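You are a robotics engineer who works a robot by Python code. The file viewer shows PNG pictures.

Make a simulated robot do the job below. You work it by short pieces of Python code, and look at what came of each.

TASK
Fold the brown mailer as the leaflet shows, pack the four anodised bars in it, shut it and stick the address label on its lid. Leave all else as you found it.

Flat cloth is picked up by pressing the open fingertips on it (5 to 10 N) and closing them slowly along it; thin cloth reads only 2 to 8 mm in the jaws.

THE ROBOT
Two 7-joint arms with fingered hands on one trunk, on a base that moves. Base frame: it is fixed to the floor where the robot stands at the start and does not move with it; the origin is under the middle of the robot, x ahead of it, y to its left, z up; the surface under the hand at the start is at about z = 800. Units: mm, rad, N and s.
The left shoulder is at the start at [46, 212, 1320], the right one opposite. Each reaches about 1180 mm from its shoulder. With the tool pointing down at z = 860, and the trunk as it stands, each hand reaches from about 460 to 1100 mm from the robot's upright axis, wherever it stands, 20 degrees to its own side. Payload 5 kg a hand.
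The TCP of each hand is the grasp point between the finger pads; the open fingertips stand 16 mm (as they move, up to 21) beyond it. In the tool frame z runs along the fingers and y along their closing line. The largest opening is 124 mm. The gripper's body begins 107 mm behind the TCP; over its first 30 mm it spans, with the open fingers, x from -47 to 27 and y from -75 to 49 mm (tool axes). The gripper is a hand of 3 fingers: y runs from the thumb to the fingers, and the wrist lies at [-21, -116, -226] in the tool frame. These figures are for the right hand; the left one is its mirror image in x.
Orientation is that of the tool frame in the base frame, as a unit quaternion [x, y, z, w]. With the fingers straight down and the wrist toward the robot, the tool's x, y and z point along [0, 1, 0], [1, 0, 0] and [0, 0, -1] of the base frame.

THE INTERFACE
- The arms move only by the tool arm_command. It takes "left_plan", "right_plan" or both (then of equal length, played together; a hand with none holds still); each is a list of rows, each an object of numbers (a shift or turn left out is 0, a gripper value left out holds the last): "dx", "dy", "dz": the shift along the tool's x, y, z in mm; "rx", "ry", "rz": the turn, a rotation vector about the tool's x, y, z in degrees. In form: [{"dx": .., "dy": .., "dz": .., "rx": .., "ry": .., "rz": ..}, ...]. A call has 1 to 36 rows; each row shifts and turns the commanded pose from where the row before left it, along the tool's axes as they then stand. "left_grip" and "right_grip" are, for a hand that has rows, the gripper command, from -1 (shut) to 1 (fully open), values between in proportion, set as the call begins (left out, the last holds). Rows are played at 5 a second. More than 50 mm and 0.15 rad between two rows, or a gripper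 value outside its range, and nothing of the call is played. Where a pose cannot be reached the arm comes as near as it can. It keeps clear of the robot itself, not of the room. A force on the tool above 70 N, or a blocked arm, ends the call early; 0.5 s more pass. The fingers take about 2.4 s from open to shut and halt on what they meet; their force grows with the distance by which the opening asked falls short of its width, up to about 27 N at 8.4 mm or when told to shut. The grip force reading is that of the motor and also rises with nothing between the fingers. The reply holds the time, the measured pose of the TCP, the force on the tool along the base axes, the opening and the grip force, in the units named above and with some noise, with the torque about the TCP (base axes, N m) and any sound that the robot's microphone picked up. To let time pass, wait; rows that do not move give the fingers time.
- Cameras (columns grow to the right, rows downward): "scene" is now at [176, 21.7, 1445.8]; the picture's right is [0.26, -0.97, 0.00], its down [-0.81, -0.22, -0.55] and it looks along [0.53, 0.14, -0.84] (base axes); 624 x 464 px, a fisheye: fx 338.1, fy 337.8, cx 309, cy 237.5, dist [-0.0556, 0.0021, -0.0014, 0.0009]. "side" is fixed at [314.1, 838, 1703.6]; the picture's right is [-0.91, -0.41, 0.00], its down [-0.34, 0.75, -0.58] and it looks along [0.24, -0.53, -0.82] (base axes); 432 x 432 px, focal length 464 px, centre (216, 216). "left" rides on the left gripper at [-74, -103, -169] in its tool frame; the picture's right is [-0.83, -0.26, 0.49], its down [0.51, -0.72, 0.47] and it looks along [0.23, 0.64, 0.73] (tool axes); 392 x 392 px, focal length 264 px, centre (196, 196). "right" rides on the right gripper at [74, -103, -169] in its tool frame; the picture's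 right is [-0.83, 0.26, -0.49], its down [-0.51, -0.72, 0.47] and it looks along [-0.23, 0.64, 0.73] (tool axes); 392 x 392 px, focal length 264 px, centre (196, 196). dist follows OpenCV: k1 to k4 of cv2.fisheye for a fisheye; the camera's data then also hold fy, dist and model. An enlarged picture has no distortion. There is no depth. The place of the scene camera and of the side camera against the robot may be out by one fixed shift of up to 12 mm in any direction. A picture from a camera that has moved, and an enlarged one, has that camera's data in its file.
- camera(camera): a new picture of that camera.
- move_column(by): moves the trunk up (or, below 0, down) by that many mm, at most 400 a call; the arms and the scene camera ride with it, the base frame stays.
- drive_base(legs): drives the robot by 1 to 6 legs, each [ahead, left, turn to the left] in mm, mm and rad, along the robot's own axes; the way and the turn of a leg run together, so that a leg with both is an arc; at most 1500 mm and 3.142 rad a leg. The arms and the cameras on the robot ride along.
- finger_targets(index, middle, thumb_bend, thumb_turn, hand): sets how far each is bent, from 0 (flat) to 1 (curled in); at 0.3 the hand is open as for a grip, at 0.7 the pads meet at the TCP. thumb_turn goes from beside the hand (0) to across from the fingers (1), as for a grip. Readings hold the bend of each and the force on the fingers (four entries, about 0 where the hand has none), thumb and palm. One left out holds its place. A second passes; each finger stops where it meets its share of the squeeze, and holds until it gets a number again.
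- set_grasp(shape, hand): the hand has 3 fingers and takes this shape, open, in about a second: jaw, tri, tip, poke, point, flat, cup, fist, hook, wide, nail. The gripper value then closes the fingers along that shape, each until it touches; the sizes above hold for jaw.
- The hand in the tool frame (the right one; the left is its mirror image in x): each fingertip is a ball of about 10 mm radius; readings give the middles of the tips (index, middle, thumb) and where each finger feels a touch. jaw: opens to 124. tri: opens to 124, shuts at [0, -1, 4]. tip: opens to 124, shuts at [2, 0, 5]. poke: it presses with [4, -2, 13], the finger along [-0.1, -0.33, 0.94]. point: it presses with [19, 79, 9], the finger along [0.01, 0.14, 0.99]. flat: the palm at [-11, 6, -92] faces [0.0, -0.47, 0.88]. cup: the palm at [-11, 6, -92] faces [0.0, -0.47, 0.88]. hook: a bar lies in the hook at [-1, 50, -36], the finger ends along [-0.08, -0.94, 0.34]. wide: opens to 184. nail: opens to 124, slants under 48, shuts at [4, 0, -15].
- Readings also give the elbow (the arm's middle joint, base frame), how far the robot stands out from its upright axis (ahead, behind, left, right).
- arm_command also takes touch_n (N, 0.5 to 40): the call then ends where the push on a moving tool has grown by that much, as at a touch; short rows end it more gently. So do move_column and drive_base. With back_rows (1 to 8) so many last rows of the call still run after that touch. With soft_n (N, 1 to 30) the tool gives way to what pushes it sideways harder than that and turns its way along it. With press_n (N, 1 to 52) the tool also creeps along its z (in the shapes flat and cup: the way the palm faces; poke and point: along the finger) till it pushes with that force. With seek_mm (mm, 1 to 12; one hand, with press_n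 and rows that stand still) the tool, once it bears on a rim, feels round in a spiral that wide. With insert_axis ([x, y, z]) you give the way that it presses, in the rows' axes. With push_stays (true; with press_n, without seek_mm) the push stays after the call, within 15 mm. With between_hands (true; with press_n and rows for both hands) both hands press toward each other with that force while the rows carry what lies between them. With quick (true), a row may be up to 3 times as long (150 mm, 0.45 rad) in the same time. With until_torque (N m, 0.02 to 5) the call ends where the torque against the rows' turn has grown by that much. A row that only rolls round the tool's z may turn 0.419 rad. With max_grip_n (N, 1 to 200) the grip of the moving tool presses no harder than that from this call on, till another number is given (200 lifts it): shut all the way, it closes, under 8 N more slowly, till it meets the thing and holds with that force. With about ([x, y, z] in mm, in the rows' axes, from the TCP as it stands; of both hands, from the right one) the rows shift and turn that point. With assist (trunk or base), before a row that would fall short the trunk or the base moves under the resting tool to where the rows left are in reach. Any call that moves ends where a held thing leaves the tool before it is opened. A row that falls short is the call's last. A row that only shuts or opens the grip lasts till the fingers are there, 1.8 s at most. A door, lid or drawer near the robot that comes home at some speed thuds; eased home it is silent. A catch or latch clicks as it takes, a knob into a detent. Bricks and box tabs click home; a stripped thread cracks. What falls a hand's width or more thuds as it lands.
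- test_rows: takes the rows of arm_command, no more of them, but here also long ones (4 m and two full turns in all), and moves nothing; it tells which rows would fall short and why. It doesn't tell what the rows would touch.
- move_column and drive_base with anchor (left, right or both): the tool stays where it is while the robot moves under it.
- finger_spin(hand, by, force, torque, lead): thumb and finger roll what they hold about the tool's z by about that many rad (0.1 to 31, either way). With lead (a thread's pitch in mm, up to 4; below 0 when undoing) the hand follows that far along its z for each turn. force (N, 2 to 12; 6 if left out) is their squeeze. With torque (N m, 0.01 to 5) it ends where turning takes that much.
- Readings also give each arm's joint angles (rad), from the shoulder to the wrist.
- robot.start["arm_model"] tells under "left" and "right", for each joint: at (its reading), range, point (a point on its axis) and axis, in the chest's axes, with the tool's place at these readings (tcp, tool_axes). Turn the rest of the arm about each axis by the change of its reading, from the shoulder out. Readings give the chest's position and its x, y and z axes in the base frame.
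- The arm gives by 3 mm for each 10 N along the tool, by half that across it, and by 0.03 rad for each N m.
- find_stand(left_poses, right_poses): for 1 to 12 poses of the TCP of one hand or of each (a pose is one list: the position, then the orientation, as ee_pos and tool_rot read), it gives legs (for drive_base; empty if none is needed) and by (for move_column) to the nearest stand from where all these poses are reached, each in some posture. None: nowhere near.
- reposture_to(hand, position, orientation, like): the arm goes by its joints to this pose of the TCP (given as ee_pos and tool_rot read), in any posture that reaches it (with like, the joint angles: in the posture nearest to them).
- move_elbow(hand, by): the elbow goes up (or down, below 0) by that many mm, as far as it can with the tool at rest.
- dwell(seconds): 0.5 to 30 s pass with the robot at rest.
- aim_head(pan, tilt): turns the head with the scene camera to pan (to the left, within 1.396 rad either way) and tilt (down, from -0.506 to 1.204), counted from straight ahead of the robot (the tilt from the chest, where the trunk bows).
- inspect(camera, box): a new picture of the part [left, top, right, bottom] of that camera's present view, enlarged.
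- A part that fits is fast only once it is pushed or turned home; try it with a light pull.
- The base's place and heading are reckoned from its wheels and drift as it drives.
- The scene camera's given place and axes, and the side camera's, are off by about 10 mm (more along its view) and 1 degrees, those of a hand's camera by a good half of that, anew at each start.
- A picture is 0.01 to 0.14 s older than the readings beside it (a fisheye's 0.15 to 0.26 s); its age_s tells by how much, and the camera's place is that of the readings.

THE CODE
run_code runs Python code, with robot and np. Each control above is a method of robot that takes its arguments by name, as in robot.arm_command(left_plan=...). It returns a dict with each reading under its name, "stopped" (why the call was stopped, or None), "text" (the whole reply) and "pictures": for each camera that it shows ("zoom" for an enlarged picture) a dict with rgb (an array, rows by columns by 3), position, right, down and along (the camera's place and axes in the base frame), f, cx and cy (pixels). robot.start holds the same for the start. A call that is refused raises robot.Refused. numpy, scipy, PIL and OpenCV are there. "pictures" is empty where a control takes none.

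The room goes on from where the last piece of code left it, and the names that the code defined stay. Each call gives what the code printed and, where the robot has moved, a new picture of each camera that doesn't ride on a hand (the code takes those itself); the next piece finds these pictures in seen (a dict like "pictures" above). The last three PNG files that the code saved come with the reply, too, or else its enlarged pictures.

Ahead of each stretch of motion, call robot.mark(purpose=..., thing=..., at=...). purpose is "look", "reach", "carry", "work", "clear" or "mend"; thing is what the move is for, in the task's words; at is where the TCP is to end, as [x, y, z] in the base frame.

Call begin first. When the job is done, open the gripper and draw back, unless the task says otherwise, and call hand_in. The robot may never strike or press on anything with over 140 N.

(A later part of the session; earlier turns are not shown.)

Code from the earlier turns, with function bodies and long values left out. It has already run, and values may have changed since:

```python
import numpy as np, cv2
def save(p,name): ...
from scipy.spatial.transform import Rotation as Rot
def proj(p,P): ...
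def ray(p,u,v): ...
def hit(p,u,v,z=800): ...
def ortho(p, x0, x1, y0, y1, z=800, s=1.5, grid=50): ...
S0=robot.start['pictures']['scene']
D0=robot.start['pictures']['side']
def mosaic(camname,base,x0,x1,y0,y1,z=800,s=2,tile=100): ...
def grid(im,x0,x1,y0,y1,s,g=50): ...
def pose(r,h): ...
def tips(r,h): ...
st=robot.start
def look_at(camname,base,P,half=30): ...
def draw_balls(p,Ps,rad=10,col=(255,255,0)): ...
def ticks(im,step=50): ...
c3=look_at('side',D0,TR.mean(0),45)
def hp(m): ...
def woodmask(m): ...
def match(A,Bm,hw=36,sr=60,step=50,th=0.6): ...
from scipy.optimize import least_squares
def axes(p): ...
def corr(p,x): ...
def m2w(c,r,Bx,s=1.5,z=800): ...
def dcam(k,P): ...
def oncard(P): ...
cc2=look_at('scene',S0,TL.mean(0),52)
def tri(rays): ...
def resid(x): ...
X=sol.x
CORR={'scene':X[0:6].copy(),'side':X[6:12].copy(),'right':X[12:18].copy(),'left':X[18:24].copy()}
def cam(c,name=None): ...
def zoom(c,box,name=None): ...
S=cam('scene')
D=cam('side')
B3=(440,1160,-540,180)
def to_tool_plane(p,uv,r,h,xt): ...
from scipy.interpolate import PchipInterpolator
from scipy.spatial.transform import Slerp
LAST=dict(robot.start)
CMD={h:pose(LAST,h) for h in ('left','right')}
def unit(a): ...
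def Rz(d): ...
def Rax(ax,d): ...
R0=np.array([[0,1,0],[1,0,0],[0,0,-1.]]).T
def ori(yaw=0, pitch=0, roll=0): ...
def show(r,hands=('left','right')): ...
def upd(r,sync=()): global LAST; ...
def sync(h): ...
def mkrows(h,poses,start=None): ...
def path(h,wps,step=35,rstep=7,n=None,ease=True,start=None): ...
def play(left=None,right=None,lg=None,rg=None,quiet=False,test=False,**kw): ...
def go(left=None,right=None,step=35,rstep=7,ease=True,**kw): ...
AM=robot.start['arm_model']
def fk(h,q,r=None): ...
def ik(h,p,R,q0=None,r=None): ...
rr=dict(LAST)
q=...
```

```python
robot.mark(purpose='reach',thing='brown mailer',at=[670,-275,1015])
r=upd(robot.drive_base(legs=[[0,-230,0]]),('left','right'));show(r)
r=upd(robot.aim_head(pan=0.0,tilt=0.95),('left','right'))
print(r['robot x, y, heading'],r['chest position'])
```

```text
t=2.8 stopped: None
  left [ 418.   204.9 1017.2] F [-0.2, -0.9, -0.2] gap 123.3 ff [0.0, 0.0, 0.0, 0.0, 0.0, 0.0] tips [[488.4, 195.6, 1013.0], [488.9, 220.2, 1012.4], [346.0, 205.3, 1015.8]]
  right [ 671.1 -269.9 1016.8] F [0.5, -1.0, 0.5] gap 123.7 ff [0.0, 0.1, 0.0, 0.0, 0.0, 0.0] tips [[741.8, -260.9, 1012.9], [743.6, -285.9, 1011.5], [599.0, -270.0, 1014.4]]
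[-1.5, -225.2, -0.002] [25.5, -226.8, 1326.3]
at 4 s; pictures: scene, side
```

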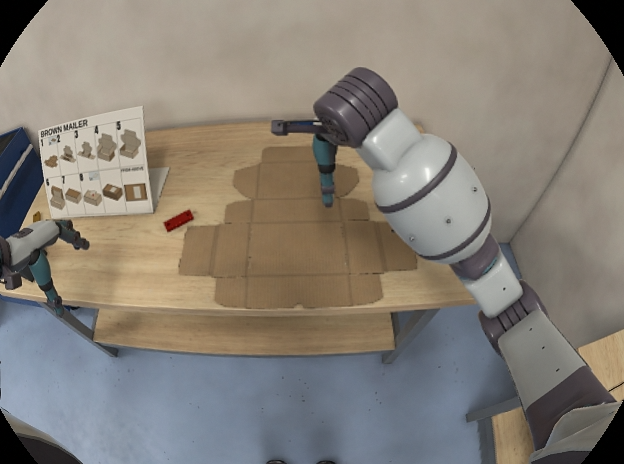

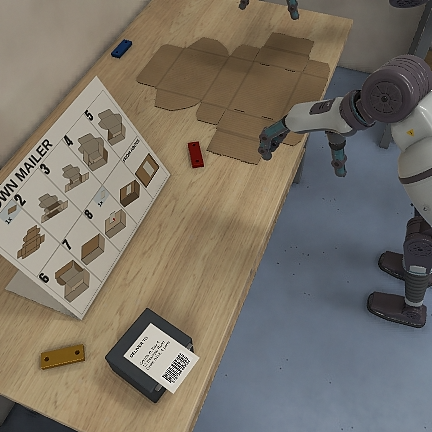

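```python
S=cam('scene');D=cam('side');pr=cam('right');pl=cam('left')
TR=tips(LAST,'right');TL=tips(LAST,'left');st2=LAST
e1=look_at('scene',S,TR[2],52);e2=look_at('scene',S,TL.mean(0),52)
e3=look_at('side',D,TR[2],36);e4=look_at('side',D,TL[0],36);e5=look_at('side',D,TL[2],36)
save(np.hstack([draw_balls(e1,TR),draw_balls(e2,TL)]),'a.png')
save(np.hstack([draw_balls(e3,TR),draw_balls(e4,TL),draw_balls(e5,TL)]),'b.png')
mS3,_=mosaic('scene',S,*B3,z=803,s=2)
mD3,_=mosaic('side',D,*B3,z=803,s=2,tile=72)
save(grid(mS3,*B3,2),'c.png')
```

```text
at 4 s; pictures: a.png, b.png, c.png
```

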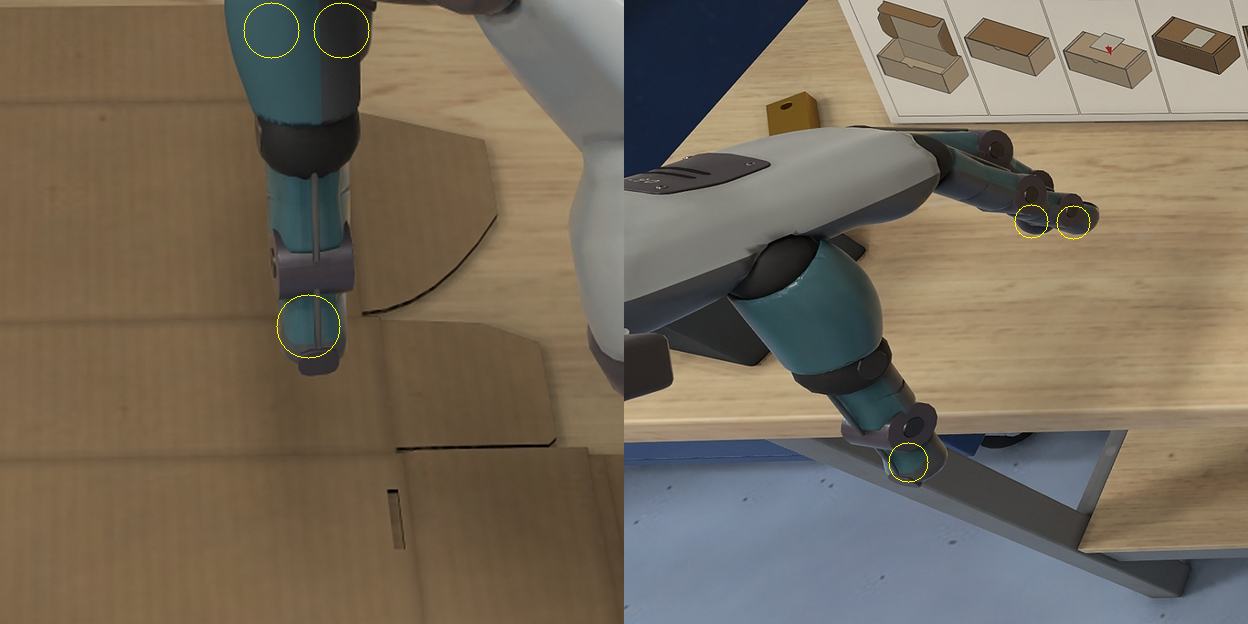

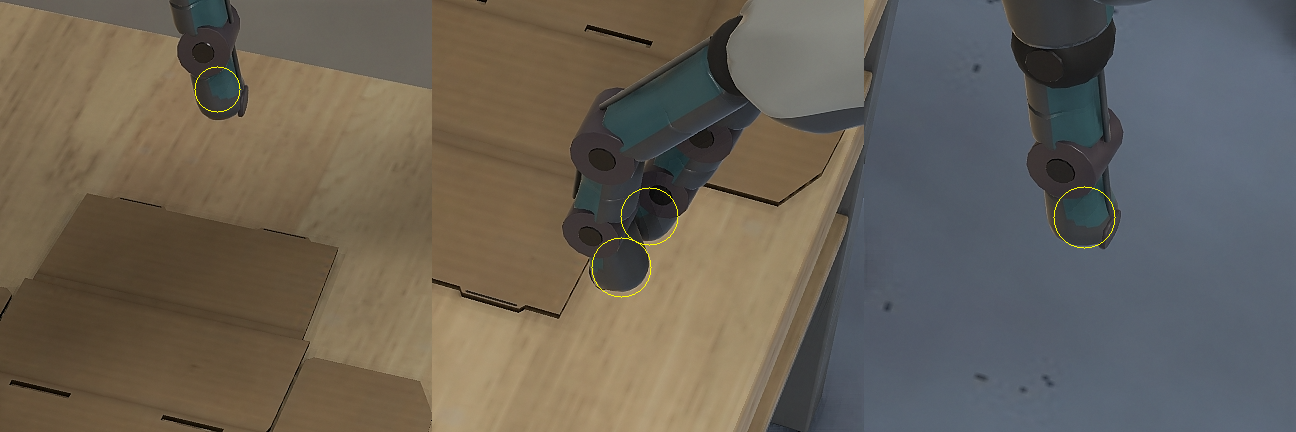

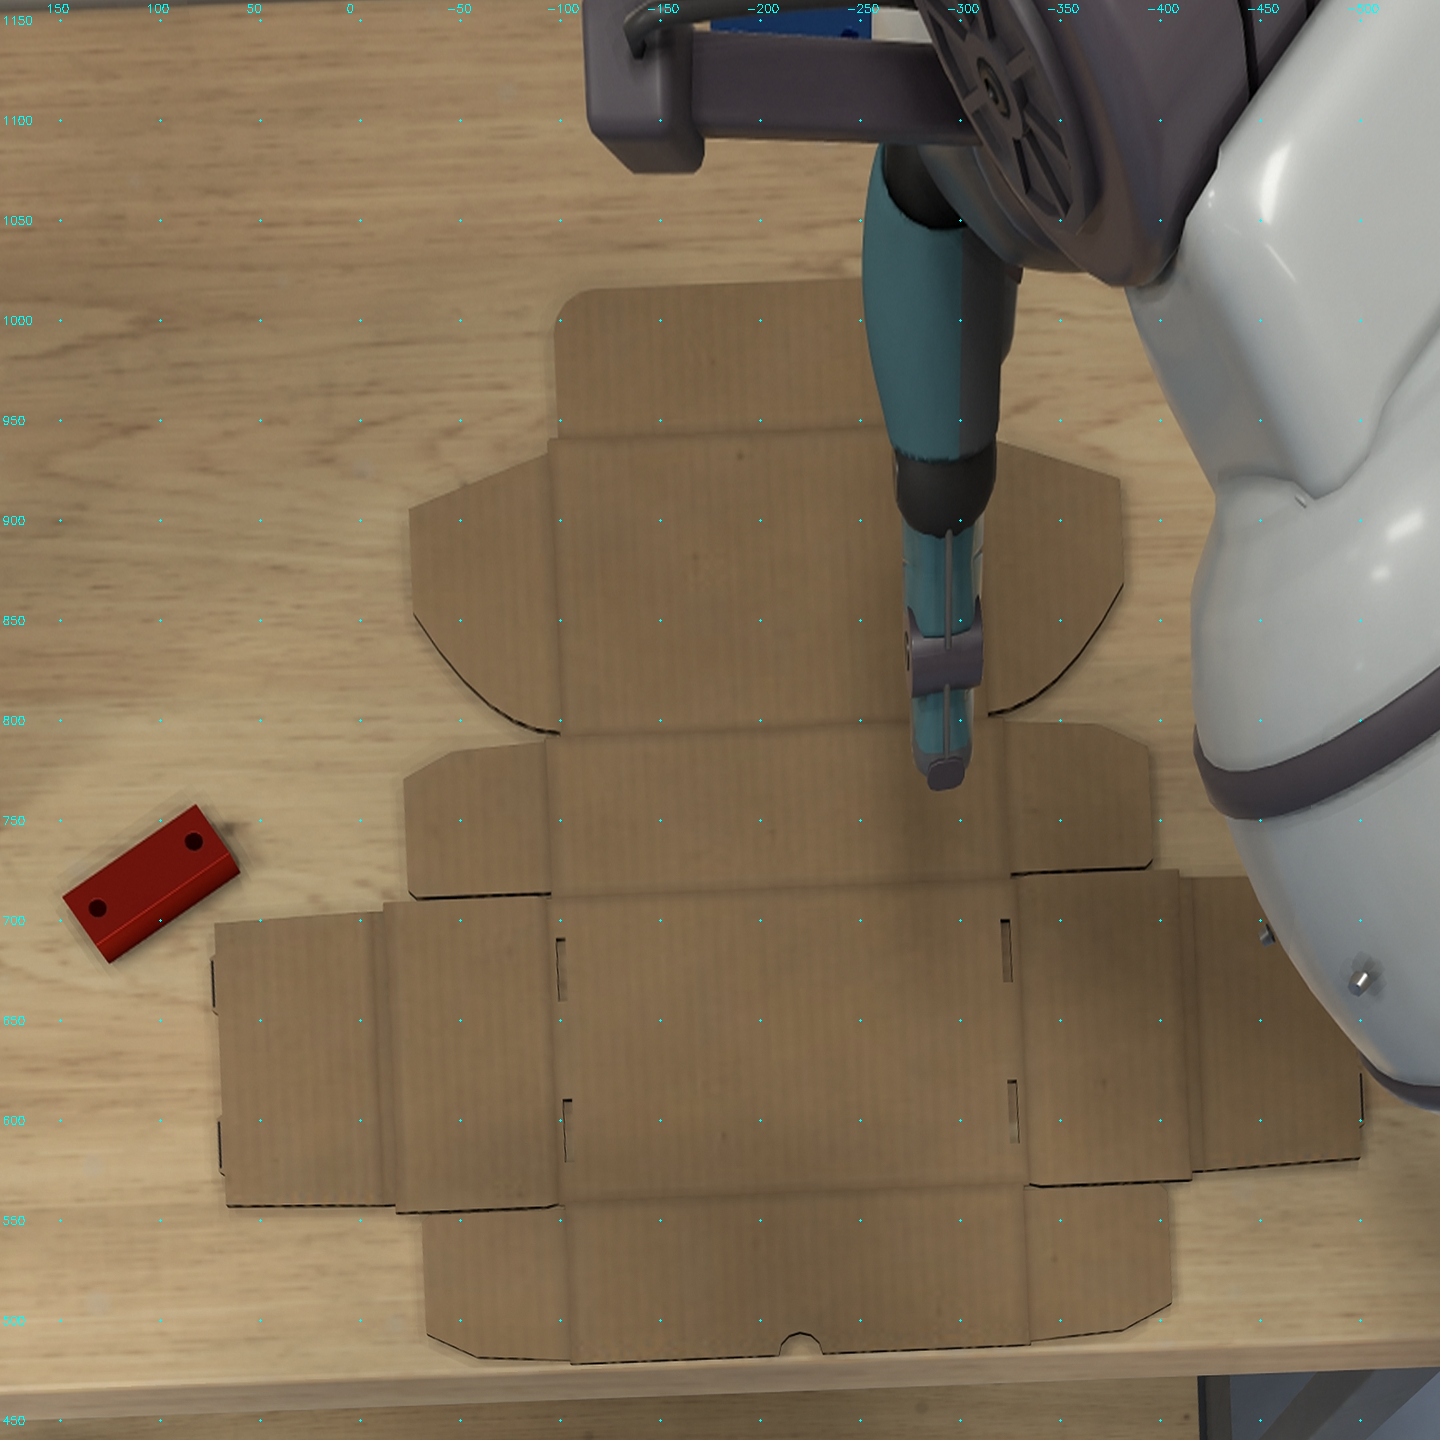

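```python
M2=match(mS3,mD3,hw=44,sr=16,step=60)
S_raw=robot.camera(camera='scene')['pictures']['scene']
pairs2=[]
for c_,r_,c2_,r2_,mx in M2:
    P=m2w(c_,r_,B3,2,803);Q=m2w(c2_,r2_,B3,2,803)
    if oncard(P): continue
    pairs2.append((unit(axes(S).T@(P-S['position'])),unit(axes(D).T@(Q-D['position']))))
kn2=[(k,axes(p).T@ray(p,*uv),P) for k,p,uv,P in [('S',e1,(312,337),TR[2]),('S',e2,(457,216),TL[0]),('S',e2,(410,216),TL[1]),('S',e2,(292,455),TL[2]),
 ('D',e3,(218,95),TR[2]),('D',e4,(190,264),TL[1]),('D',e4,(217,214),TL[0]),('D',e5,(218,215),TL[2])]]
def cams2(x):
    S2=corr(S_raw,x[0:6]);S2['position']=S2['position']+x[25:28]
    D2=corr(D0,x[6:12]);Rm=Rot.from_rotvec([0,0,x[30]]).as_matrix();c=np.array([0,-225,0])
    D2['position']=Rm@(D2['position']-c)+c+[x[28],x[29],0]
    for k in ('right','down','along'): D2[k]=Rm@D2[k]
    return S2,D2
def resid2(x):
    y=x[:25].copy();y[:3]+=axes(S0).T@x[25:28]
    out=list(resid(y));S2,D2=cams2(x);CC={'S':S2,'D':D2}
    def h(p,d):
        d=axes(p)@d;o=p['position'];return (o+d*(x[24]-o[2])/d[2])[:2]
    for a,b in pairs2: out+=list((h(S2,a)-h(D2,b))/np.array([.7,1.2]))
    for k,d,P in kn2: out+=list(np.cross(P-CC[k]['position'],axes(CC[k])@d)/1.)
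    out+=list(x[25:28]/7)+[x[28]/3,x[29]/3,x[30]/.004]
    return np.array(out)
s2=least_squares(resid2,np.r_[X,np.zeros(6)],loss='cauchy',x_scale=np.r_[np.tile([1,1,1,.002,.002,.002],4),1,1,1,1,1,1,.002]);X2=s2.x
print(len(pairs2),X2[:24].reshape(4,6)*[1,1,1,57.3,57.3,57.3],X2[24:30],X2[30]*57.3)
S2,D2=cams2(X2)
print([np.linalg.norm(np.cross(P-{'S':S2,'D':D2}[k]['position'],axes({'S':S2,'D':D2}[k])@d)).round(1) for k,d,P in kn2])
def fix(c,p):
    if c=='scene':
        q=corr(p,X2[0:6]);q['position']=q['position']+X2[25:28];return q
    if c=='side':
        q=dict(p)
        for k in ('position','right','down','along'): q[k]=D2[k]
        return q
    return corr(p,X2[12:18] if c=='right' else X2[18:24])
def cam(c,name=None):
    p=fix(c,robot.camera(camera=c)['pictures'][c])
    if name: save(p,name)
    return p
def zoom(c,box,name=None):
    p=fix(c,robot.inspect(camera=c,box=[int(b) for b in box])['pictures']['zoom'])
    if name: save(p,name)
    return p
Sold=S;S=cam('scene');D=cam('side')
def pw(c_,r_):
    d=axes(S)@unit(axes(Sold).T@(m2w(c_,r_,B3,2,803)-Sold['position']));return S['position']+d*(X2[24]+3-S['position'][2])/d[2]
O=np.mean([pw(*a) for a in [(564,1205),(1024,1185),(551,897),(1011,877)]],0)
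dv=(pw(215,924)+pw(227,1205)+pw(397,1212)+pw(384,903))-(pw(1350,877)+pw(1360,1158)+pw(1192,1180)+pw(1179,870));yaw=np.degrees(np.arctan2(-dv[0],dv[1]));print(O,yaw)
for n,l in dict(front=[(571,1363),(1030,1344),(564,1205),(1024,1185)],back=[(551,897),(1011,877),(545,740),(1003,718)],lid=[(548,439),(559,438),(555,330),(595,289)],earLF=[(423,1213),(427,1334),(477,1357),(571,1360)],earLB=[(404,778),(453,752),(545,742),(409,891),(416,898),(551,893)],flap=[(548,455),(409,509),(414,613),(465,683),(510,717),(559,732),(1120,479),(1123,585),(988,713)],sideL=[(384,903),(397,1212),(215,924),(227,1205),(384,911),(396,1205),(211,960)],sideR=[(1179,870),(1192,1180),(1360,1158),(1020,1050)],slots=[(557,938),(566,1001),(564,1099),(573,1162),(1001,919),(1012,981)],table=[(600,1370),(1100,1352),(100,1390)]).items():
    print(n,[tuple((Rz(-yaw)@(pw(*a)-O))[:2].round(1).tolist()) for a in l])
```

```text
29 [[ 11.67 -10.61 -10.61   0.41   0.68  -0.71]
 [  0.99   4.43  12.17   0.5   -0.57   0.29]
 [  3.39   0.85   1.55   0.37   0.18  -0.28]
 [ -1.4    2.04   8.93  -0.04  -0.06   0.31]] [800.02   2.93   6.59  -0.55  -1.26   2.34] -0.06413798096509317
[np.float64(4.4), np.float64(2.4), np.float64(1.4), np.float64(1.9), np.float64(3.1), np.float64(0.4), np.float64(0.3), np.float64(0.6)]
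[ 638.02 -212.58  803.02] 2.4078460081181405
front [(-156.5, 114.8), (-156.5, -114.9), (-77.4, 115.0), (-76.9, -115.2)]
back [(76.9, 115.2), (77.4, -115.1), (155.5, 115.0), (157.1, -114.4)]
lid [(306.1, 107.3), (306.4, 101.8), (360.5, 101.6), (380.2, 80.7)]
earLF [(-78.5, 185.6), (-139.1, 186.1), (-151.6, 161.6), (-155.0, 114.7)]
earLB [(139.4, 186.2), (151.4, 161.2), (154.5, 115.0), (82.8, 186.0), (79.2, 182.7), (78.9, 115.1)]
flap [(298.1, 107.6), (273.9, 178.2), (221.8, 177.9), (185.7, 153.8), (167.8, 132.0), (159.3, 107.8), (274.3, -177.8), (221.2, -177.1), (159.9, -107.0)]
sideL [(77.3, 198.8), (-77.5, 198.6), (70.3, 283.7), (-70.5, 283.4), (73.3, 199.0), (-73.9, 199.0), (52.4, 286.4)]
sideR [(77.4, -199.2), (-77.8, -199.2), (-70.3, -283.6), (-9.3, -116.0)]
slots [(56.2, 113.1), (24.6, 109.8), (-24.4, 112.9), (-56.1, 109.7), (56.6, -109.2), (25.4, -113.4)]
table [(-160.6, 100.4), (-161.9, -149.7), (-160.3, 350.6)]
at 4 s; pictures: none, as the robot has not moved
```

```python
BOX=dict(x=O[0],y=O[1],yaw=yaw)
def W(u,v,w=0,b=None):
    b=b or BOX;return np.array([b['x'],b['y'],800.])+Rz(b['yaw'])@np.array([u,v,w],float)
def UVW(P,b=None):
    b=b or BOX;return (np.array(P)-[b['x'],b['y'],800.])@Rz(b['yaw'])
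def bori(yaw=0,pitch=0,roll=0): return ori(yaw+BOX['yaw'],pitch,roll)
arc=[(359.3+21*np.sin(a),80.7+21*np.cos(a)) for a in np.linspace(0,np.pi/2,5)]
PAN={'base':(None,None,None,[(-77.3,-117.5),(77.3,-117.5),(77.3,117.5),(-77.3,117.5)]),
 'front':('base',(-77.3,0),(0,1,0),[(-77.3,-115),(-77.3,115),(-156.5,115),(-156.5,10.5),(-149,7.4),(-146,0),(-149,-7.4),(-156.5,-10.5),(-156.5,-115)]),
 'back':('base',(77.3,0),(0,-1,0),[(77.3,-115),(157,-115),(157,115),(77.3,115)]),
 'lid':('back',(157,0),(0,-1,0),[(157,-107.4),(306.3,-107.4),(306.3,107.4),(157,107.4)]),
 'tuck':('lid',(306.3,0),(0,-1,0),[(306.3,101.7)]+arc+[(a,-b) for a,b in arc[::-1]]+[(306.3,-101.7)])}
for sg,n in ((1,'L'),(-1,'R')):
    ear=[(78.8,115),(78.8,183),(82.5,186),(139.3,186),(151.5,161.4),(154.8,115)]
    PAN['earF'+n]=('front',(0,sg*115),(sg,0,0),[(-a,sg*b) for a,b in ear])
    PAN['earB'+n]=('back',(0,sg*115),(sg,0,0),[(a,sg*b) for a,b in ear])
    PAN['flap'+n]=('lid',(0,sg*107.4),(sg,0,0),[(a,sg*b) for a,b in [(159.5,107.4),(162,119),(167.8,132),(185.7,153.8),(221.5,177.7),(274,178),(298,107.4)]])
    PAN['out'+n]=('base',(0,sg*117.5),(sg,0,0),[(a,sg*b) for a,b in [(-77.4,117.5),(77.4,117.5),(77.4,199),(-77.4,199)]])
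    PAN['sp'+n]=('out'+n,(0,sg*199),(sg,0,0),[(a,sg*b) for a,b in [(-73.6,199),(73.6,199),(73.6,205.5),(-73.6,205.5)]])
    PAN['in'+n]=('sp'+n,(0,sg*205.5),(sg,0,0),[(a,sg*b) for a,b in [(-73.4,205.5),(73.4,205.5),(70.4,283.5),(-70.4,283.5)]])
ANG={k:0. for k in PAN if k!='base'}
def ptf(n,A):
    par,pt,ax,_=PAN[n]
    if par is None: return np.eye(3),np.zeros(3)
    Rp,tp=ptf(par,A);Rm=Rax(ax,A[n]);c=np.array([pt[0],pt[1],1.5])
    return Rp@Rm,Rp@(c-Rm@c)+tp
def PP(n,u,v,w=1.5,A=None,b=None):
    Rm,t=ptf(n,A or ANG);return W(*(Rm@np.array([u,v,w])+t),b=b)
def overlay(p,A=None,b=None,only=None,w=1.5,col=(0,255,255),im=None):
    im=p['rgb'].copy() if im is None else im
    for n in only or PAN:
        poly=np.array(PAN[n][3]);pts=[]
        for i in range(len(poly)):
            for t in np.linspace(0,1,4,endpoint=False): pts.append(PP(n,*(poly[i]*(1-t)+poly[(i+1)%len(poly)]*t),w,A,b))
        uv=proj(p,np.array(pts))-.5
        cv2.polylines(im,[np.round(np.clip(uv,-5e3,5e3)*8).astype(np.int32)],True,col,1,cv2.LINE_AA,3)
    return im
def tcp_for(tip_world,R,tip_tool): return np.array(tip_world)-R@np.array(tip_tool,float)
RL=bori(-90)
Lw=[(np.array([500,90,990]),bori(-40)),(W(35,70,90),RL),(W(35,60,30),RL)]
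RF=bori(25,-7)
Rw=[(np.array([520,-300,990]),bori(10)),(tcp_for(W(-225,-45,40),RF,[0,131,-24]),RF)]
print(Rw[-1][0])
go(Lw,Rw,test=True)
play(right=path('right',Rw+[(tcp_for(W(-215,-45,-25),RF,[0,131,-24]),RF)]),test=True)
```

```text
[ 297.09 -328.19  832.14]
right hand would fall short: row 10, 11, 12, 13, 14, 15, 16, 18 (row 10: joint 4 at its end (1 is at the shoulder); short by 26.0 mm and 0.017 rad; the last pose is in reach with the trunk moved by 50.0 mm; with assist the robot looks for a place from which the rows are in reach)
left fingertips at the last pose, as now bent (base frame): [[665.0, -222.0, 827.0], [690.0, -221.0, 826.0], [668.0, -79.0, 829.0]]
right fingertips at the last pose, as now bent (base frame): [[354.0, -288.0, 818.0], [366.0, -310.0, 817.0], [232.0, -362.0, 838.0]]
right hand would fall short: row 7, 8, 9, 10, 11, 12 (row 7: joint 4 at its end (1 is at the shoulder); short by 11.0 mm and 0.0 rad; another posture of the arm reaches the last pose; with assist the robot looks for a place from which the rows are in reach)
right fingertips at the last pose, as now bent (base frame): [[364.0, -288.0, 753.0], [377.0, -310.0, 752.0], [243.0, -361.0, 772.0]]
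at 4 s; pictures: scene, side
```

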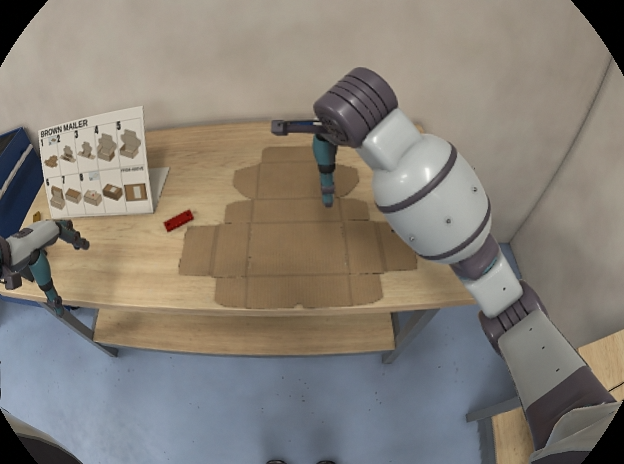

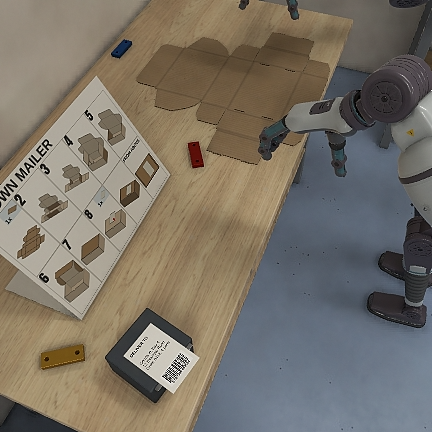

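```python
for yw,pt in [(20,3),(15,0),(30,3)]:
    RF=bori(yw,pt)
    Rw=[(np.array([520,-300,960]),bori(10)),(np.array([380,-305,850]),bori(yw,pt)),(tcp_for(W(-220,-45,-20),RF,[0,131,-24]),RF)]
    print(yw,pt,Rw[-1][0])
    play(right=path('right',Rw+[(tcp_for(W(-185,-45,30),RF,[0,131,-24]),RF),(tcp_for(W(-100,-45,65),RF,[0,131,-24]),RF)]),test=True)
```

```text
20 3 [ 300.33 -316.17  749.18]
right hand would fall short: row 9, 10, 11, 16 (row 9: joint 4 at its end (1 is at the shoulder); short by 24.0 mm and 0.017 rad; another posture of the arm reaches the last pose; with assist the robot looks for a place from which the rows are in reach)
right fingertips at the last pose, as now bent (base frame): [[482.0, -277.0, 832.0], [492.0, -299.0, 831.0], [353.0, -339.0, 827.0]]
15 0 [ 295.11 -305.98  756.  ]
right hand would fall short: row 9, 10, 11, 16 (row 9: joint 4 at its end (1 is at the shoulder); short by 10.0 mm and 0.0 rad; another posture of the arm reaches the last pose; with assist the robot looks for a place from which the rows are in reach)
right fingertips at the last pose, as now bent (base frame): [[479.0, -272.0, 836.0], [488.0, -295.0, 835.0], [346.0, -323.0, 838.0]]
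30 3 [ 310.72 -336.22  749.18]
right hand would fall short: row 9, 10 (row 9: joint 4 at its end (1 is at the shoulder); short by 12.0 mm and 0.017 rad; another posture of the arm reaches the last pose; with assist the robot looks for a place from which the rows are in reach)
right fingertips at the last pose, as now bent (base frame): [[485.0, -286.0, 832.0], [499.0, -307.0, 831.0], [369.0, -370.0, 827.0]]
at 4 s; pictures: scene, side
```

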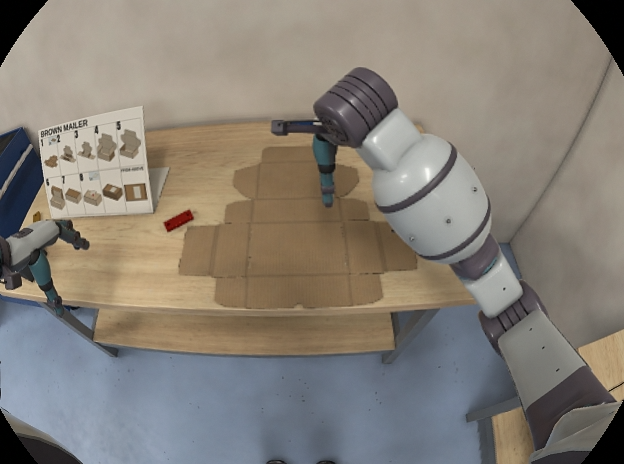

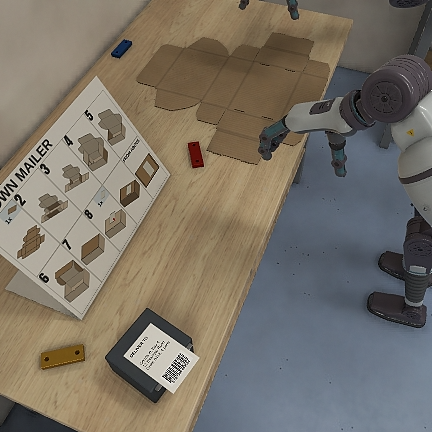

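```python
RF=bori(35,8)
Rw=[(np.array([540,-310,930]),bori(12,3)),(np.array([410,-330,810]),bori(28,7)),(tcp_for(W(-220,-45,-20),RF,[0,131,-24]),RF)]
play(right=path('right',Rw+[(tcp_for(W(-185,-45,30),RF,[0,131,-24]),RF),(tcp_for(W(-100,-45,65),RF,[0,131,-24]),RF)]),test=True)
pp=path('right',Rw)
for p,R in pp: print(p,(p+R@[0,72,5]),(p+R@[0,-72,2]))
```

```text
every row is in reach
right fingertips at the last pose, as now bent (base frame): [[490.0, -289.0, 827.0], [506.0, -308.0, 827.0], [382.0, -382.0, 810.0]]
[ 658.98 -275.22 1010.81] [ 730.98 -273.45 1006.15] [ 587.01 -276.99 1008.46]
[ 635.22 -283.41  996.51] [ 707.11 -278.48  992.52] [ 563.42 -288.33  993.5 ]
[ 607.72 -292.32  978.85] [ 679.31 -283.68  975.64] [ 536.31 -300.92  975.06]
[ 580.76 -300.22  960.33] [ 651.83 -287.91  957.9 ] [ 509.93 -312.48  955.77]
[ 554.34 -306.91  941.  ] [ 624.71 -290.95  939.35] [ 484.29 -322.79  935.67]
[ 528.56 -312.22  920.76] [ 598.02 -292.61  919.96] [ 459.5  -331.7   914.58]
[ 503.72 -316.52  898.82] [ 572.05 -293.28  898.97] [ 435.86 -339.59  891.68]
[ 479.48 -320.2   875.67] [ 546.48 -293.39  876.77] [ 413.03 -346.77  867.59]
[ 455.42 -323.56  852.08] [ 520.89 -293.26  854.14] [ 390.56 -353.55  843.05]
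[ 431.08 -326.92  828.82] [ 494.84 -293.23  831.83] [ 368.01 -360.24  818.85]
[ 406.04 -330.6   806.63] [ 467.99 -293.78  810.5 ] [ 344.82 -366.98  795.82]
[ 380.35 -334.49  785.31] [ 440.94 -295.51  789.55] [ 320.5  -372.98  774.14]
[ 354.22 -338.41  764.47] [ 413.38 -297.33  769.06] [ 295.82 -378.96  752.93]
[ 331.72 -341.77  747.09] [ 389.61 -298.95  751.99] [ 274.6  -384.03  735.25]
[ 319.72 -343.56  738.  ] [ 376.9  -299.83  743.07] [ 263.3  -386.71  726.  ]
at 4 s; pictures: scene, side
```

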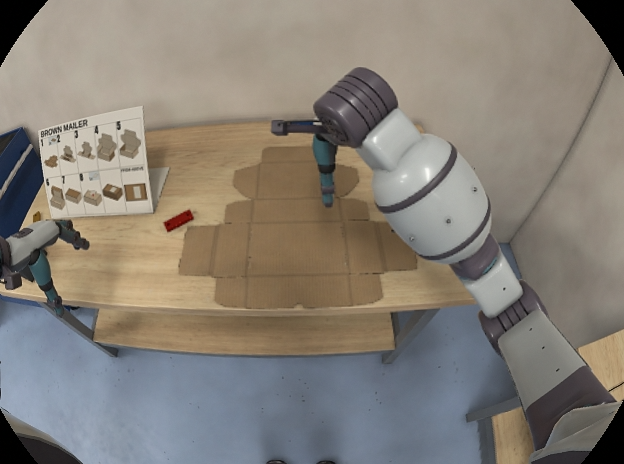

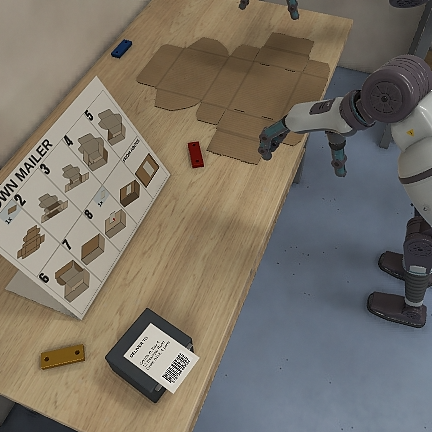

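```python
RF=bori(35,10)
Rw=[(np.array([530,-310,925]),bori(14,8)),(np.array([395,-335,818]),bori(30,14)),(tcp_for(W(-222,-45,-20),RF,[0,131,-24]),RF)]
for p,R in path('right',Rw)[7:]: print(p,(p+R@[0,72,5]))
Lw=[(np.array([520,80,1000]),bori(-35)),(W(33,75,90),bori(-85)),(W(35,60,27),RL)]
t=go(Lw,Rw,test=True)
if 'fall short' not in t['text']:
    robot.mark(purpose='reach',thing='brown mailer',at=W(35,60,27).tolist())
    r=go(Lw,Rw)
    r=upd(robot.set_grasp(shape='flat',hand='right'));show(r);print(r['right_fingertips'],r['right_bend'],r['chest position'])
```

```text
[ 471.09 -322.37  881.71] [ 537.   -294.15  889.98]
[ 444.46 -327.36  860.91] [ 508.57 -295.68  870.64]
[ 418.57 -331.68  839.32] [ 480.67 -296.65  850.51]
[ 393.74 -335.16  816.8 ] [ 453.7  -296.98  829.29]
[ 370.03 -338.02  792.99] [ 429.17 -298.15  804.  ]
[ 347.25 -340.45  767.85] [ 405.52 -298.93  777.37]
[ 328.58 -342.06  745.63] [ 386.04 -299.17  753.88]
[ 318.94 -342.71  733.62] [ 375.96 -299.11  741.2 ]
every row is in reach
left fingertips at the last pose, as now bent (base frame): [[665.0, -222.0, 824.0], [690.0, -221.0, 823.0], [668.0, -79.0, 826.0]]
right fingertips at the last pose, as now bent (base frame): [[369.0, -293.0, 741.0], [385.0, -312.0, 740.0], [262.0, -386.0, 718.0]]
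t=7.9 stopped: None
  left [ 673.6 -151.2  827.4] F [0.1, 0.0, 1.6] gap 123.8 ff [0.1, 0.1, 0.0, 0.0, 0.0, 0.0] tips [[667.1, -221.9, 823.6], [691.7, -221.5, 823.0], [671.1, -79.3, 825.6]]
  right [ 319.9 -343.5  733.2] F [0.3, 0.8, -0.7] gap 123.8 ff [0.1, 0.1, 0.0, 0.0, 0.1, 0.0] tips [[370.3, -293.7, 741.9], [387.1, -312.3, 740.8], [263.9, -386.3, 718.1]]
t=8.8 stopped: None
  left [ 673.6 -151.1  827.7] F [0.1, 0.4, 0.4] gap 123.8 ff [0.0, 0.0, 0.0, 0.0, 0.0, 0.0] tips [[667.3, -221.9, 823.9], [691.9, -221.3, 823.3], [671.0, -79.2, 825.9]]
  right [ 320.1 -343.5  733.5] F [-0.1, -0.3, -0.1] gap 0.1 ff [0.0, 0.0, 0.0, 0.0, 0.0, 0.0] tips [[395.2, -267.8, 774.9], [427.1, -281.2, 777.8], [326.2, -264.3, 799.6]]
[[14.9, 111.3, -21.9], [-15.0, 128.8, -21.9], [59.7, 63.7, -55.3]] [0.04, 0.02, 0.32, 0.11] [25.5, -226.9, 1326.3]
at 9 s; pictures: scene, side
```

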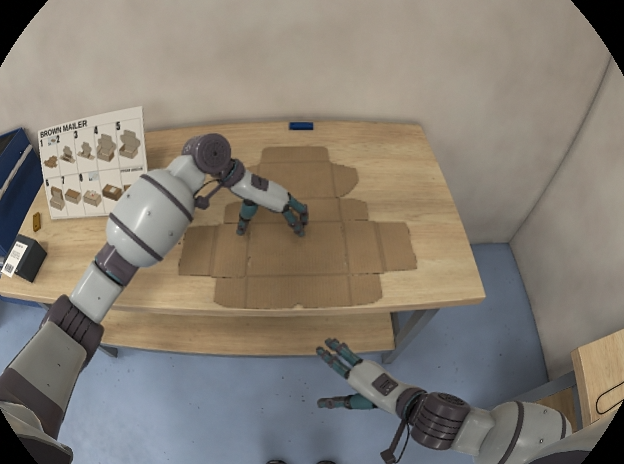

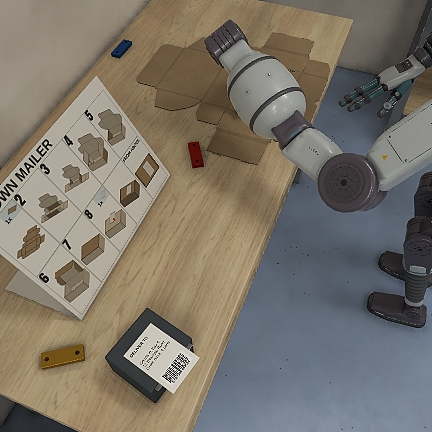

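```python
robot.mark(purpose='reach',thing='brown mailer',at=W(35,60,17).tolist())
r=play(left=[(W(35,60,w),RL) for w in (23,20,18,16,14,12)],touch_n=3)
print(r['text'])
```

```text
t=10.4 stopped: stopped in row 5 (left hand): the force on the tool changed by as much as was asked; the commanded pose now lies on the row's line, as far along as the tool got
  left [ 671.5 -150.7  818.1] F [0.1, 0.9, 0.5] gap 123.8 ff [0.0, 0.4, 0.0, 0.0, 0.1, 0.0] tips [[665.2, -221.5, 814.5], [690.1, -221.5, 813.2], [668.9, -78.8, 816.1]]
time_s: 10.4
left_ee_pos: [671.5, -150.7, 818.1]
left_tool_rot: [1.0, 0.021, 0.0, 0.004]
left_contact_force: [0.1, 0.9, 0.5]
left_ft_torque: [-0.04, -0.04, 0.01]
left_finger_gap: 123.8
left_gripper_force: 0.0
left_shape: jaw
left_bend: [0.3, 0.3, 0.3, 0.97]
left_finger forces: [0.0, 0.4, 0.0, 0.0, 0.1, 0.0]
left_fingertips: [[-9.3, 70.4, 4.2], [15.6, 71.5, 5.5], [0.4, -72.0, 1.4]]
left_touch: [-, [10.0, 75.2, 16.1], -]
left_joint angles: [0.923, 0.494, -0.668, 1.578, 1.253, -1.381, -0.927]
left_elbow: [311.2, 195.0, 978.7]
right_ee_pos: [320.1, -343.6, 733.3]
right_tool_rot: [0.441, 0.893, 0.08, 0.037]
right_contact_force: [0.8, -0.4, 0.5]
right_ft_torque: [-0.02, -0.01, -0.01]
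right_finger_gap: 0.1
right_gripper_force: 0.0
right_shape: flat
right_bend: [0.03, 0.0, 0.32, 0.0]
right_finger forces: [0.2, 0.1, 0.1, 0.0, 0.0, 0.0]
right_fingertips: [[16.0, 113.1, -22.8], [-15.4, 130.4, -24.1], [51.6, 69.4, -58.8]]
right_joint angles: [0.063, 1.002, -0.803, 2.356, -0.106, -0.686, 0.709]
right_elbow: [-1.7, -826.5, 1043.3]
left joints allow a turn about the tool's z of: [2.443, -3.142]
trunk travel left (down, up): [-506.0, 58.0]
robot x, y, heading: [-1.4, -225.2, -0.002]
stands out: [746.0, 260.0, 514.0, 690.0]
chest position: [25.5, -227.0, 1326.3]
chest axes: [[0.9476, 0.0003, -0.3194], [-0.0003, 1.0, 0.0], [0.3194, 0.0001, 0.9476]]
head pan, tilt: [0.002, 0.949]
stopped in row 5 (left hand): the force on the tool changed by as much as was asked; the commanded pose now lies on the row's line, as far along as the tool got
at 10 s; pictures: scene, side
```

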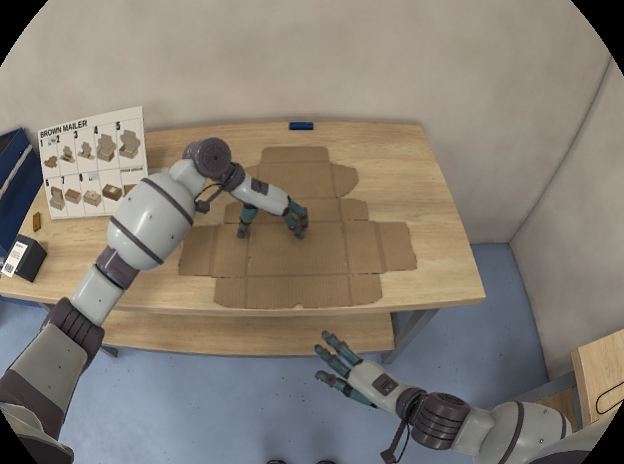

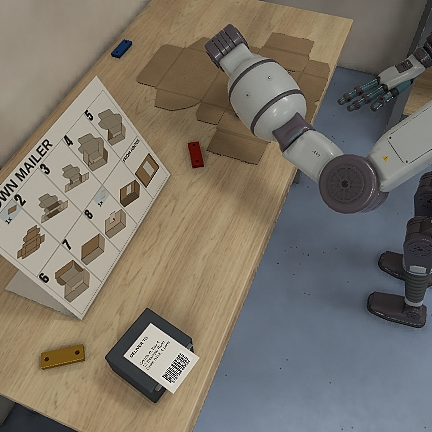

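```python
p0,Rc=CMD['left']
Rt=Rax(Rz(BOX['yaw'])@[1,0,0],-0.8)@Rc
print((Rt@[0,-72,1.4]),(Rt@[15,71.5,5.5]))
du=Rz(BOX['yaw'])@np.array([1.,0,0])
robot.mark(purpose='work',thing='brown mailer',at=(p0-42*du).tolist())
ps=[(p0,Rt)]*4+[(p0-du*s,Rt) for s in (3,9,17,25,33,39,42,42,42)]
r=play(left=ps,press_n=7,push_stays=True)
print(r['left_touch'])
```

```text
[-3.02 71.89 -2.98] [ 17.99 -70.91  -3.93]
t=13.5 stopped: None
  left [ 630.5 -152.4  816.6] F [1.6, -0.5, 5.2] gap 113.8 ff [0.1, 4.9, 0.1, 0.0, 0.8, 0.0] tips [[624.6, -223.3, 814.2], [647.5, -222.1, 814.4], [626.1, -81.3, 812.8]]
[None, [11.7, 73.3, 15.3], [-1.7, -72.6, 12.5]]
at 14 s; pictures: scene, side
```

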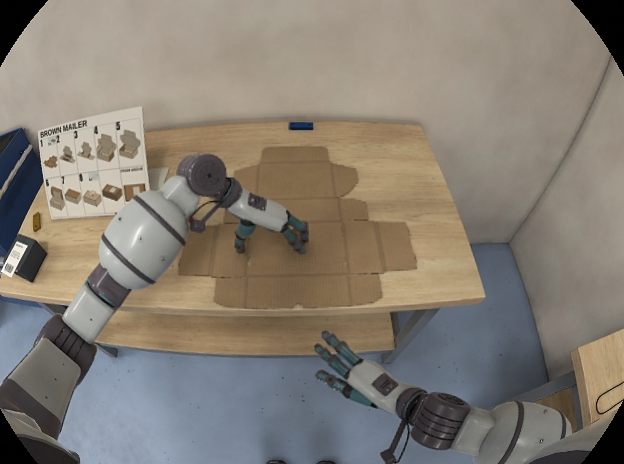

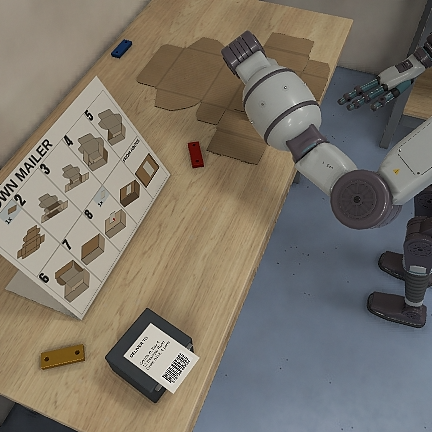

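```python
RL2=Rax(Rz(BOX['yaw'])@[0,1,0],-10)@Rt
print([RL2@np.array(t) for t in ([-9.3,70.4,4.2],[15.6,71.5,5.5],[0.4,-72,1.4])])
RL2=Rax(du,0.9)@RL2
print([RL2@np.array(t) for t in ([-9.3,70.4,4.2],[15.6,71.5,5.5],[0.4,-72,1.4])])
```

```text
[array([ -5.73, -70.78,  -4.23]), array([ 19.04, -70.87,  -1.16]), array([-2.11, 71.93, -2.87])]
[array([ -5.74, -70.7 ,  -5.33]), array([ 19.04, -70.84,  -2.29]), array([-2.11, 71.96, -1.74])]
at 14 s; pictures: none, as the robot has not moved
```

```python
RL2=Rax(Rz(BOX['yaw'])@[0,1,0],-10)@Rt
robot.mark(purpose='mend',thing='brown mailer',at=W(52,60,17).tolist())
r=go(left=[(W(0,60,25),Rt),(W(40,60,26),RL2),(W(52,60,18),RL2)],step=16,rstep=4)
p0=CMD['left'][0].copy()
robot.mark(purpose='work',thing='brown mailer',at=(p0-42*du).tolist())
ps=[(p0,RL2)]*4+[(p0-du*s,RL2) for s in (3,9,17,25,33,39,43,43,43)]
r=play(left=ps,press_n=6,push_stays=True)
print(r['left_touch'])
```

```text
t=16.1 stopped: None
  left [ 688.2 -150.9  816.2] F [-1.1, -0.6, 1.9] gap 118.6 ff [0.8, 0.0, 0.1, 0.1, 1.2, 0.1] tips [[682.2, -221.6, 811.3], [707.1, -221.7, 814.9], [686.0, -79.4, 813.4]]
t=19.1 stopped: None
  left [ 645.2 -152.7  815. ] F [4.0, 0.1, 9.0] gap 111.9 ff [1.5, 2.7, 0.0, 0.0, 5.6, 0.0] tips [[640.0, -222.7, 810.5], [663.9, -223.0, 813.4], [642.4, -81.8, 812.7]]
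[[-9.2, 70.0, 11.2], [9.9, 75.0, 15.8], [-4.5, -78.8, 11.3]]
at 19 s; pictures: scene, side
```

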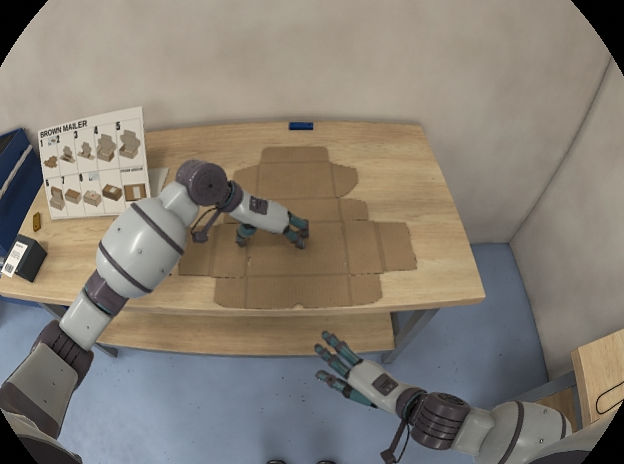

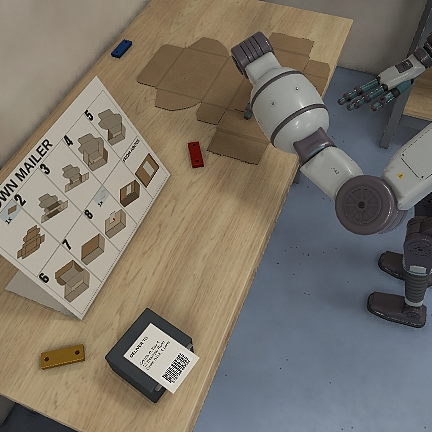

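```python
robot.mark(purpose='mend',thing='brown mailer',at=W(42,55,0).tolist())
r=upd(robot.set_grasp(shape='wide',hand='left'),('left',));show(r,['left']);print(r['left_fingertips'],r['left_bend'])
zoom('scene',[200,170,330,280],'a.png')
```

```text
t=20.9 stopped: None
  left [ 643.7 -153.   813.2] F [0.3, 0.7, -0.6] gap 181.9 ff [0.0, 0.1, 0.1, 0.0, 0.0, 0.0] tips [[636.9, -252.6, 831.2], [660.4, -251.8, 834.1], [634.7, -50.5, 829.5]]
[[-7.3, 99.5, -18.2], [16.4, 99.6, -17.0], [-2.3, -102.5, -18.3]] [0.15, 0.17, 0.0, 1.0]
at 21 s; pictures: scene, side, a.png
```

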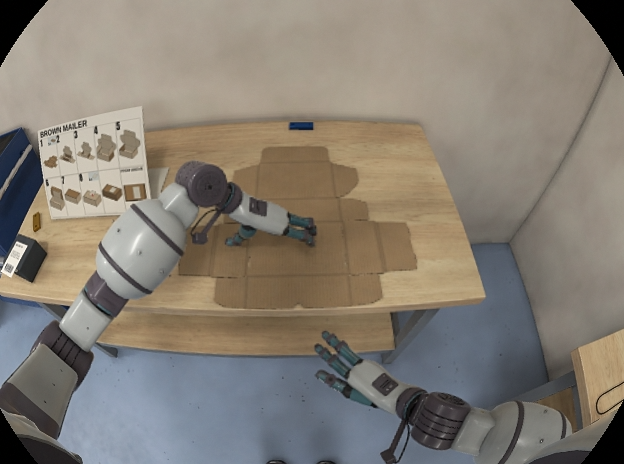

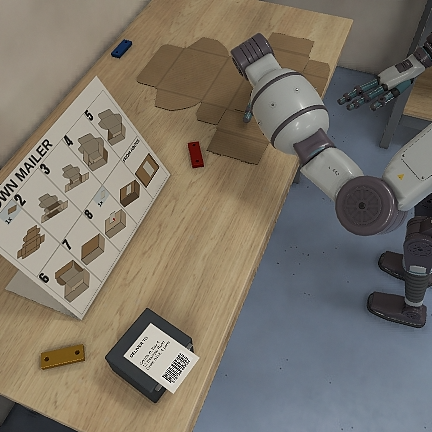

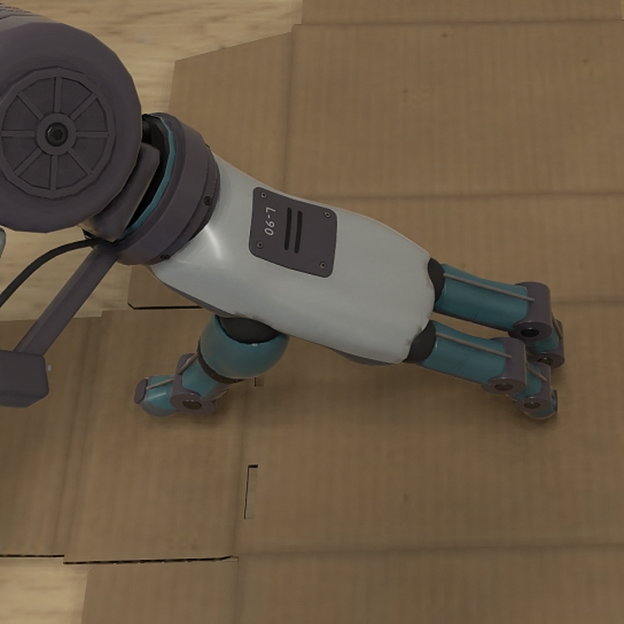

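```python
r=go(left=[(W(30,56,8),RL),(W(40,55,-3),RL)],step=16,rstep=4)
p0=CMD['left'][0].copy()
robot.mark(purpose='work',thing='brown mailer',at=(p0-42*du).tolist())
ps=[(p0,RL)]*4+[(p0-du*s,RL) for s in (3,9,17,25,33,39,43,43,43)]
r=play(left=ps,press_n=6,push_stays=True)
print(r['left_touch'],r['left_fingertips'])
```

```text
t=22.4 stopped: None
  left [ 676.8 -155.6  797.3] F [0.0, -0.3, 0.2] gap 183.6 ff [0.1, 0.0, 0.1, 0.0, 0.0, 0.0] tips [[673.3, -257.0, 815.7], [697.7, -255.9, 815.4], [672.6, -53.3, 818.0]]
t=25.2 stopped: None
  left [ 636.4 -157.9  793.1] F [2.7, -1.2, 5.8] gap 183.7 ff [0.0, 4.5, 0.1, 0.0, 1.7, 0.0] tips [[633.2, -259.1, 812.5], [657.1, -259.0, 812.5], [631.7, -55.4, 812.8]]
[None, [12.4, 107.1, -7.7], [0.1, -102.8, -9.6]] [[-7.8, 101.1, -18.6], [16.1, 102.1, -18.5], [0.1, -102.4, -20.5]]
at 25 s; pictures: scene, side
```

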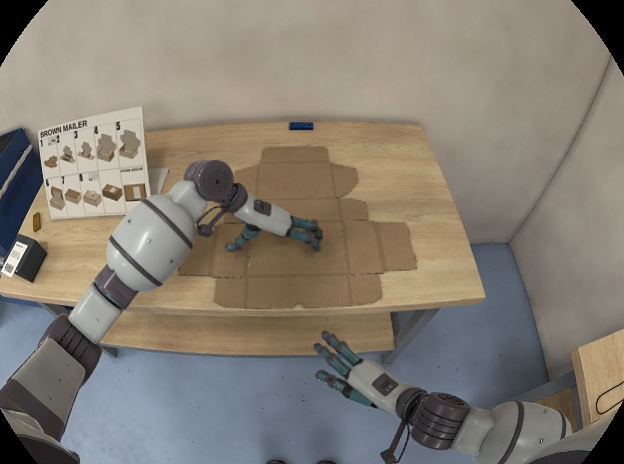

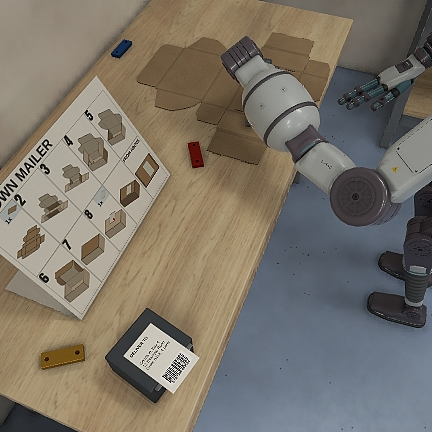

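```python
robot.mark(purpose='mend',thing='brown mailer',at=W(40,60,-8).tolist())
r=upd(robot.finger_targets(index=0.02,middle=0.02,hand='left'),('left',));show(r,['left']);print(r['left_fingertips'],r['left_bend'],r['left_touch'],r['left_shape'])
zoom('scene',[210,170,340,280],'a.png')
```

```text
t=26.2 stopped: None
  left [ 634.8 -157.2  794.5] F [-0.5, 1.7, 8.4] gap 200.7 ff [0.0, 6.7, 0.0, 0.0, 1.5, 0.0] tips [[621.4, -269.6, 820.6], [654.8, -264.3, 811.5], [630.5, -54.6, 813.4]]
[[-18.0, 112.1, -24.4], [15.5, 108.1, -15.2], [0.1, -102.4, -20.5]] [0.06, 0.13, 0.0, 1.0] [None, [11.7, 114.4, -5.5], [0.2, -102.8, -10.3]] fingers
at 26 s; pictures: scene, side, a.png
```

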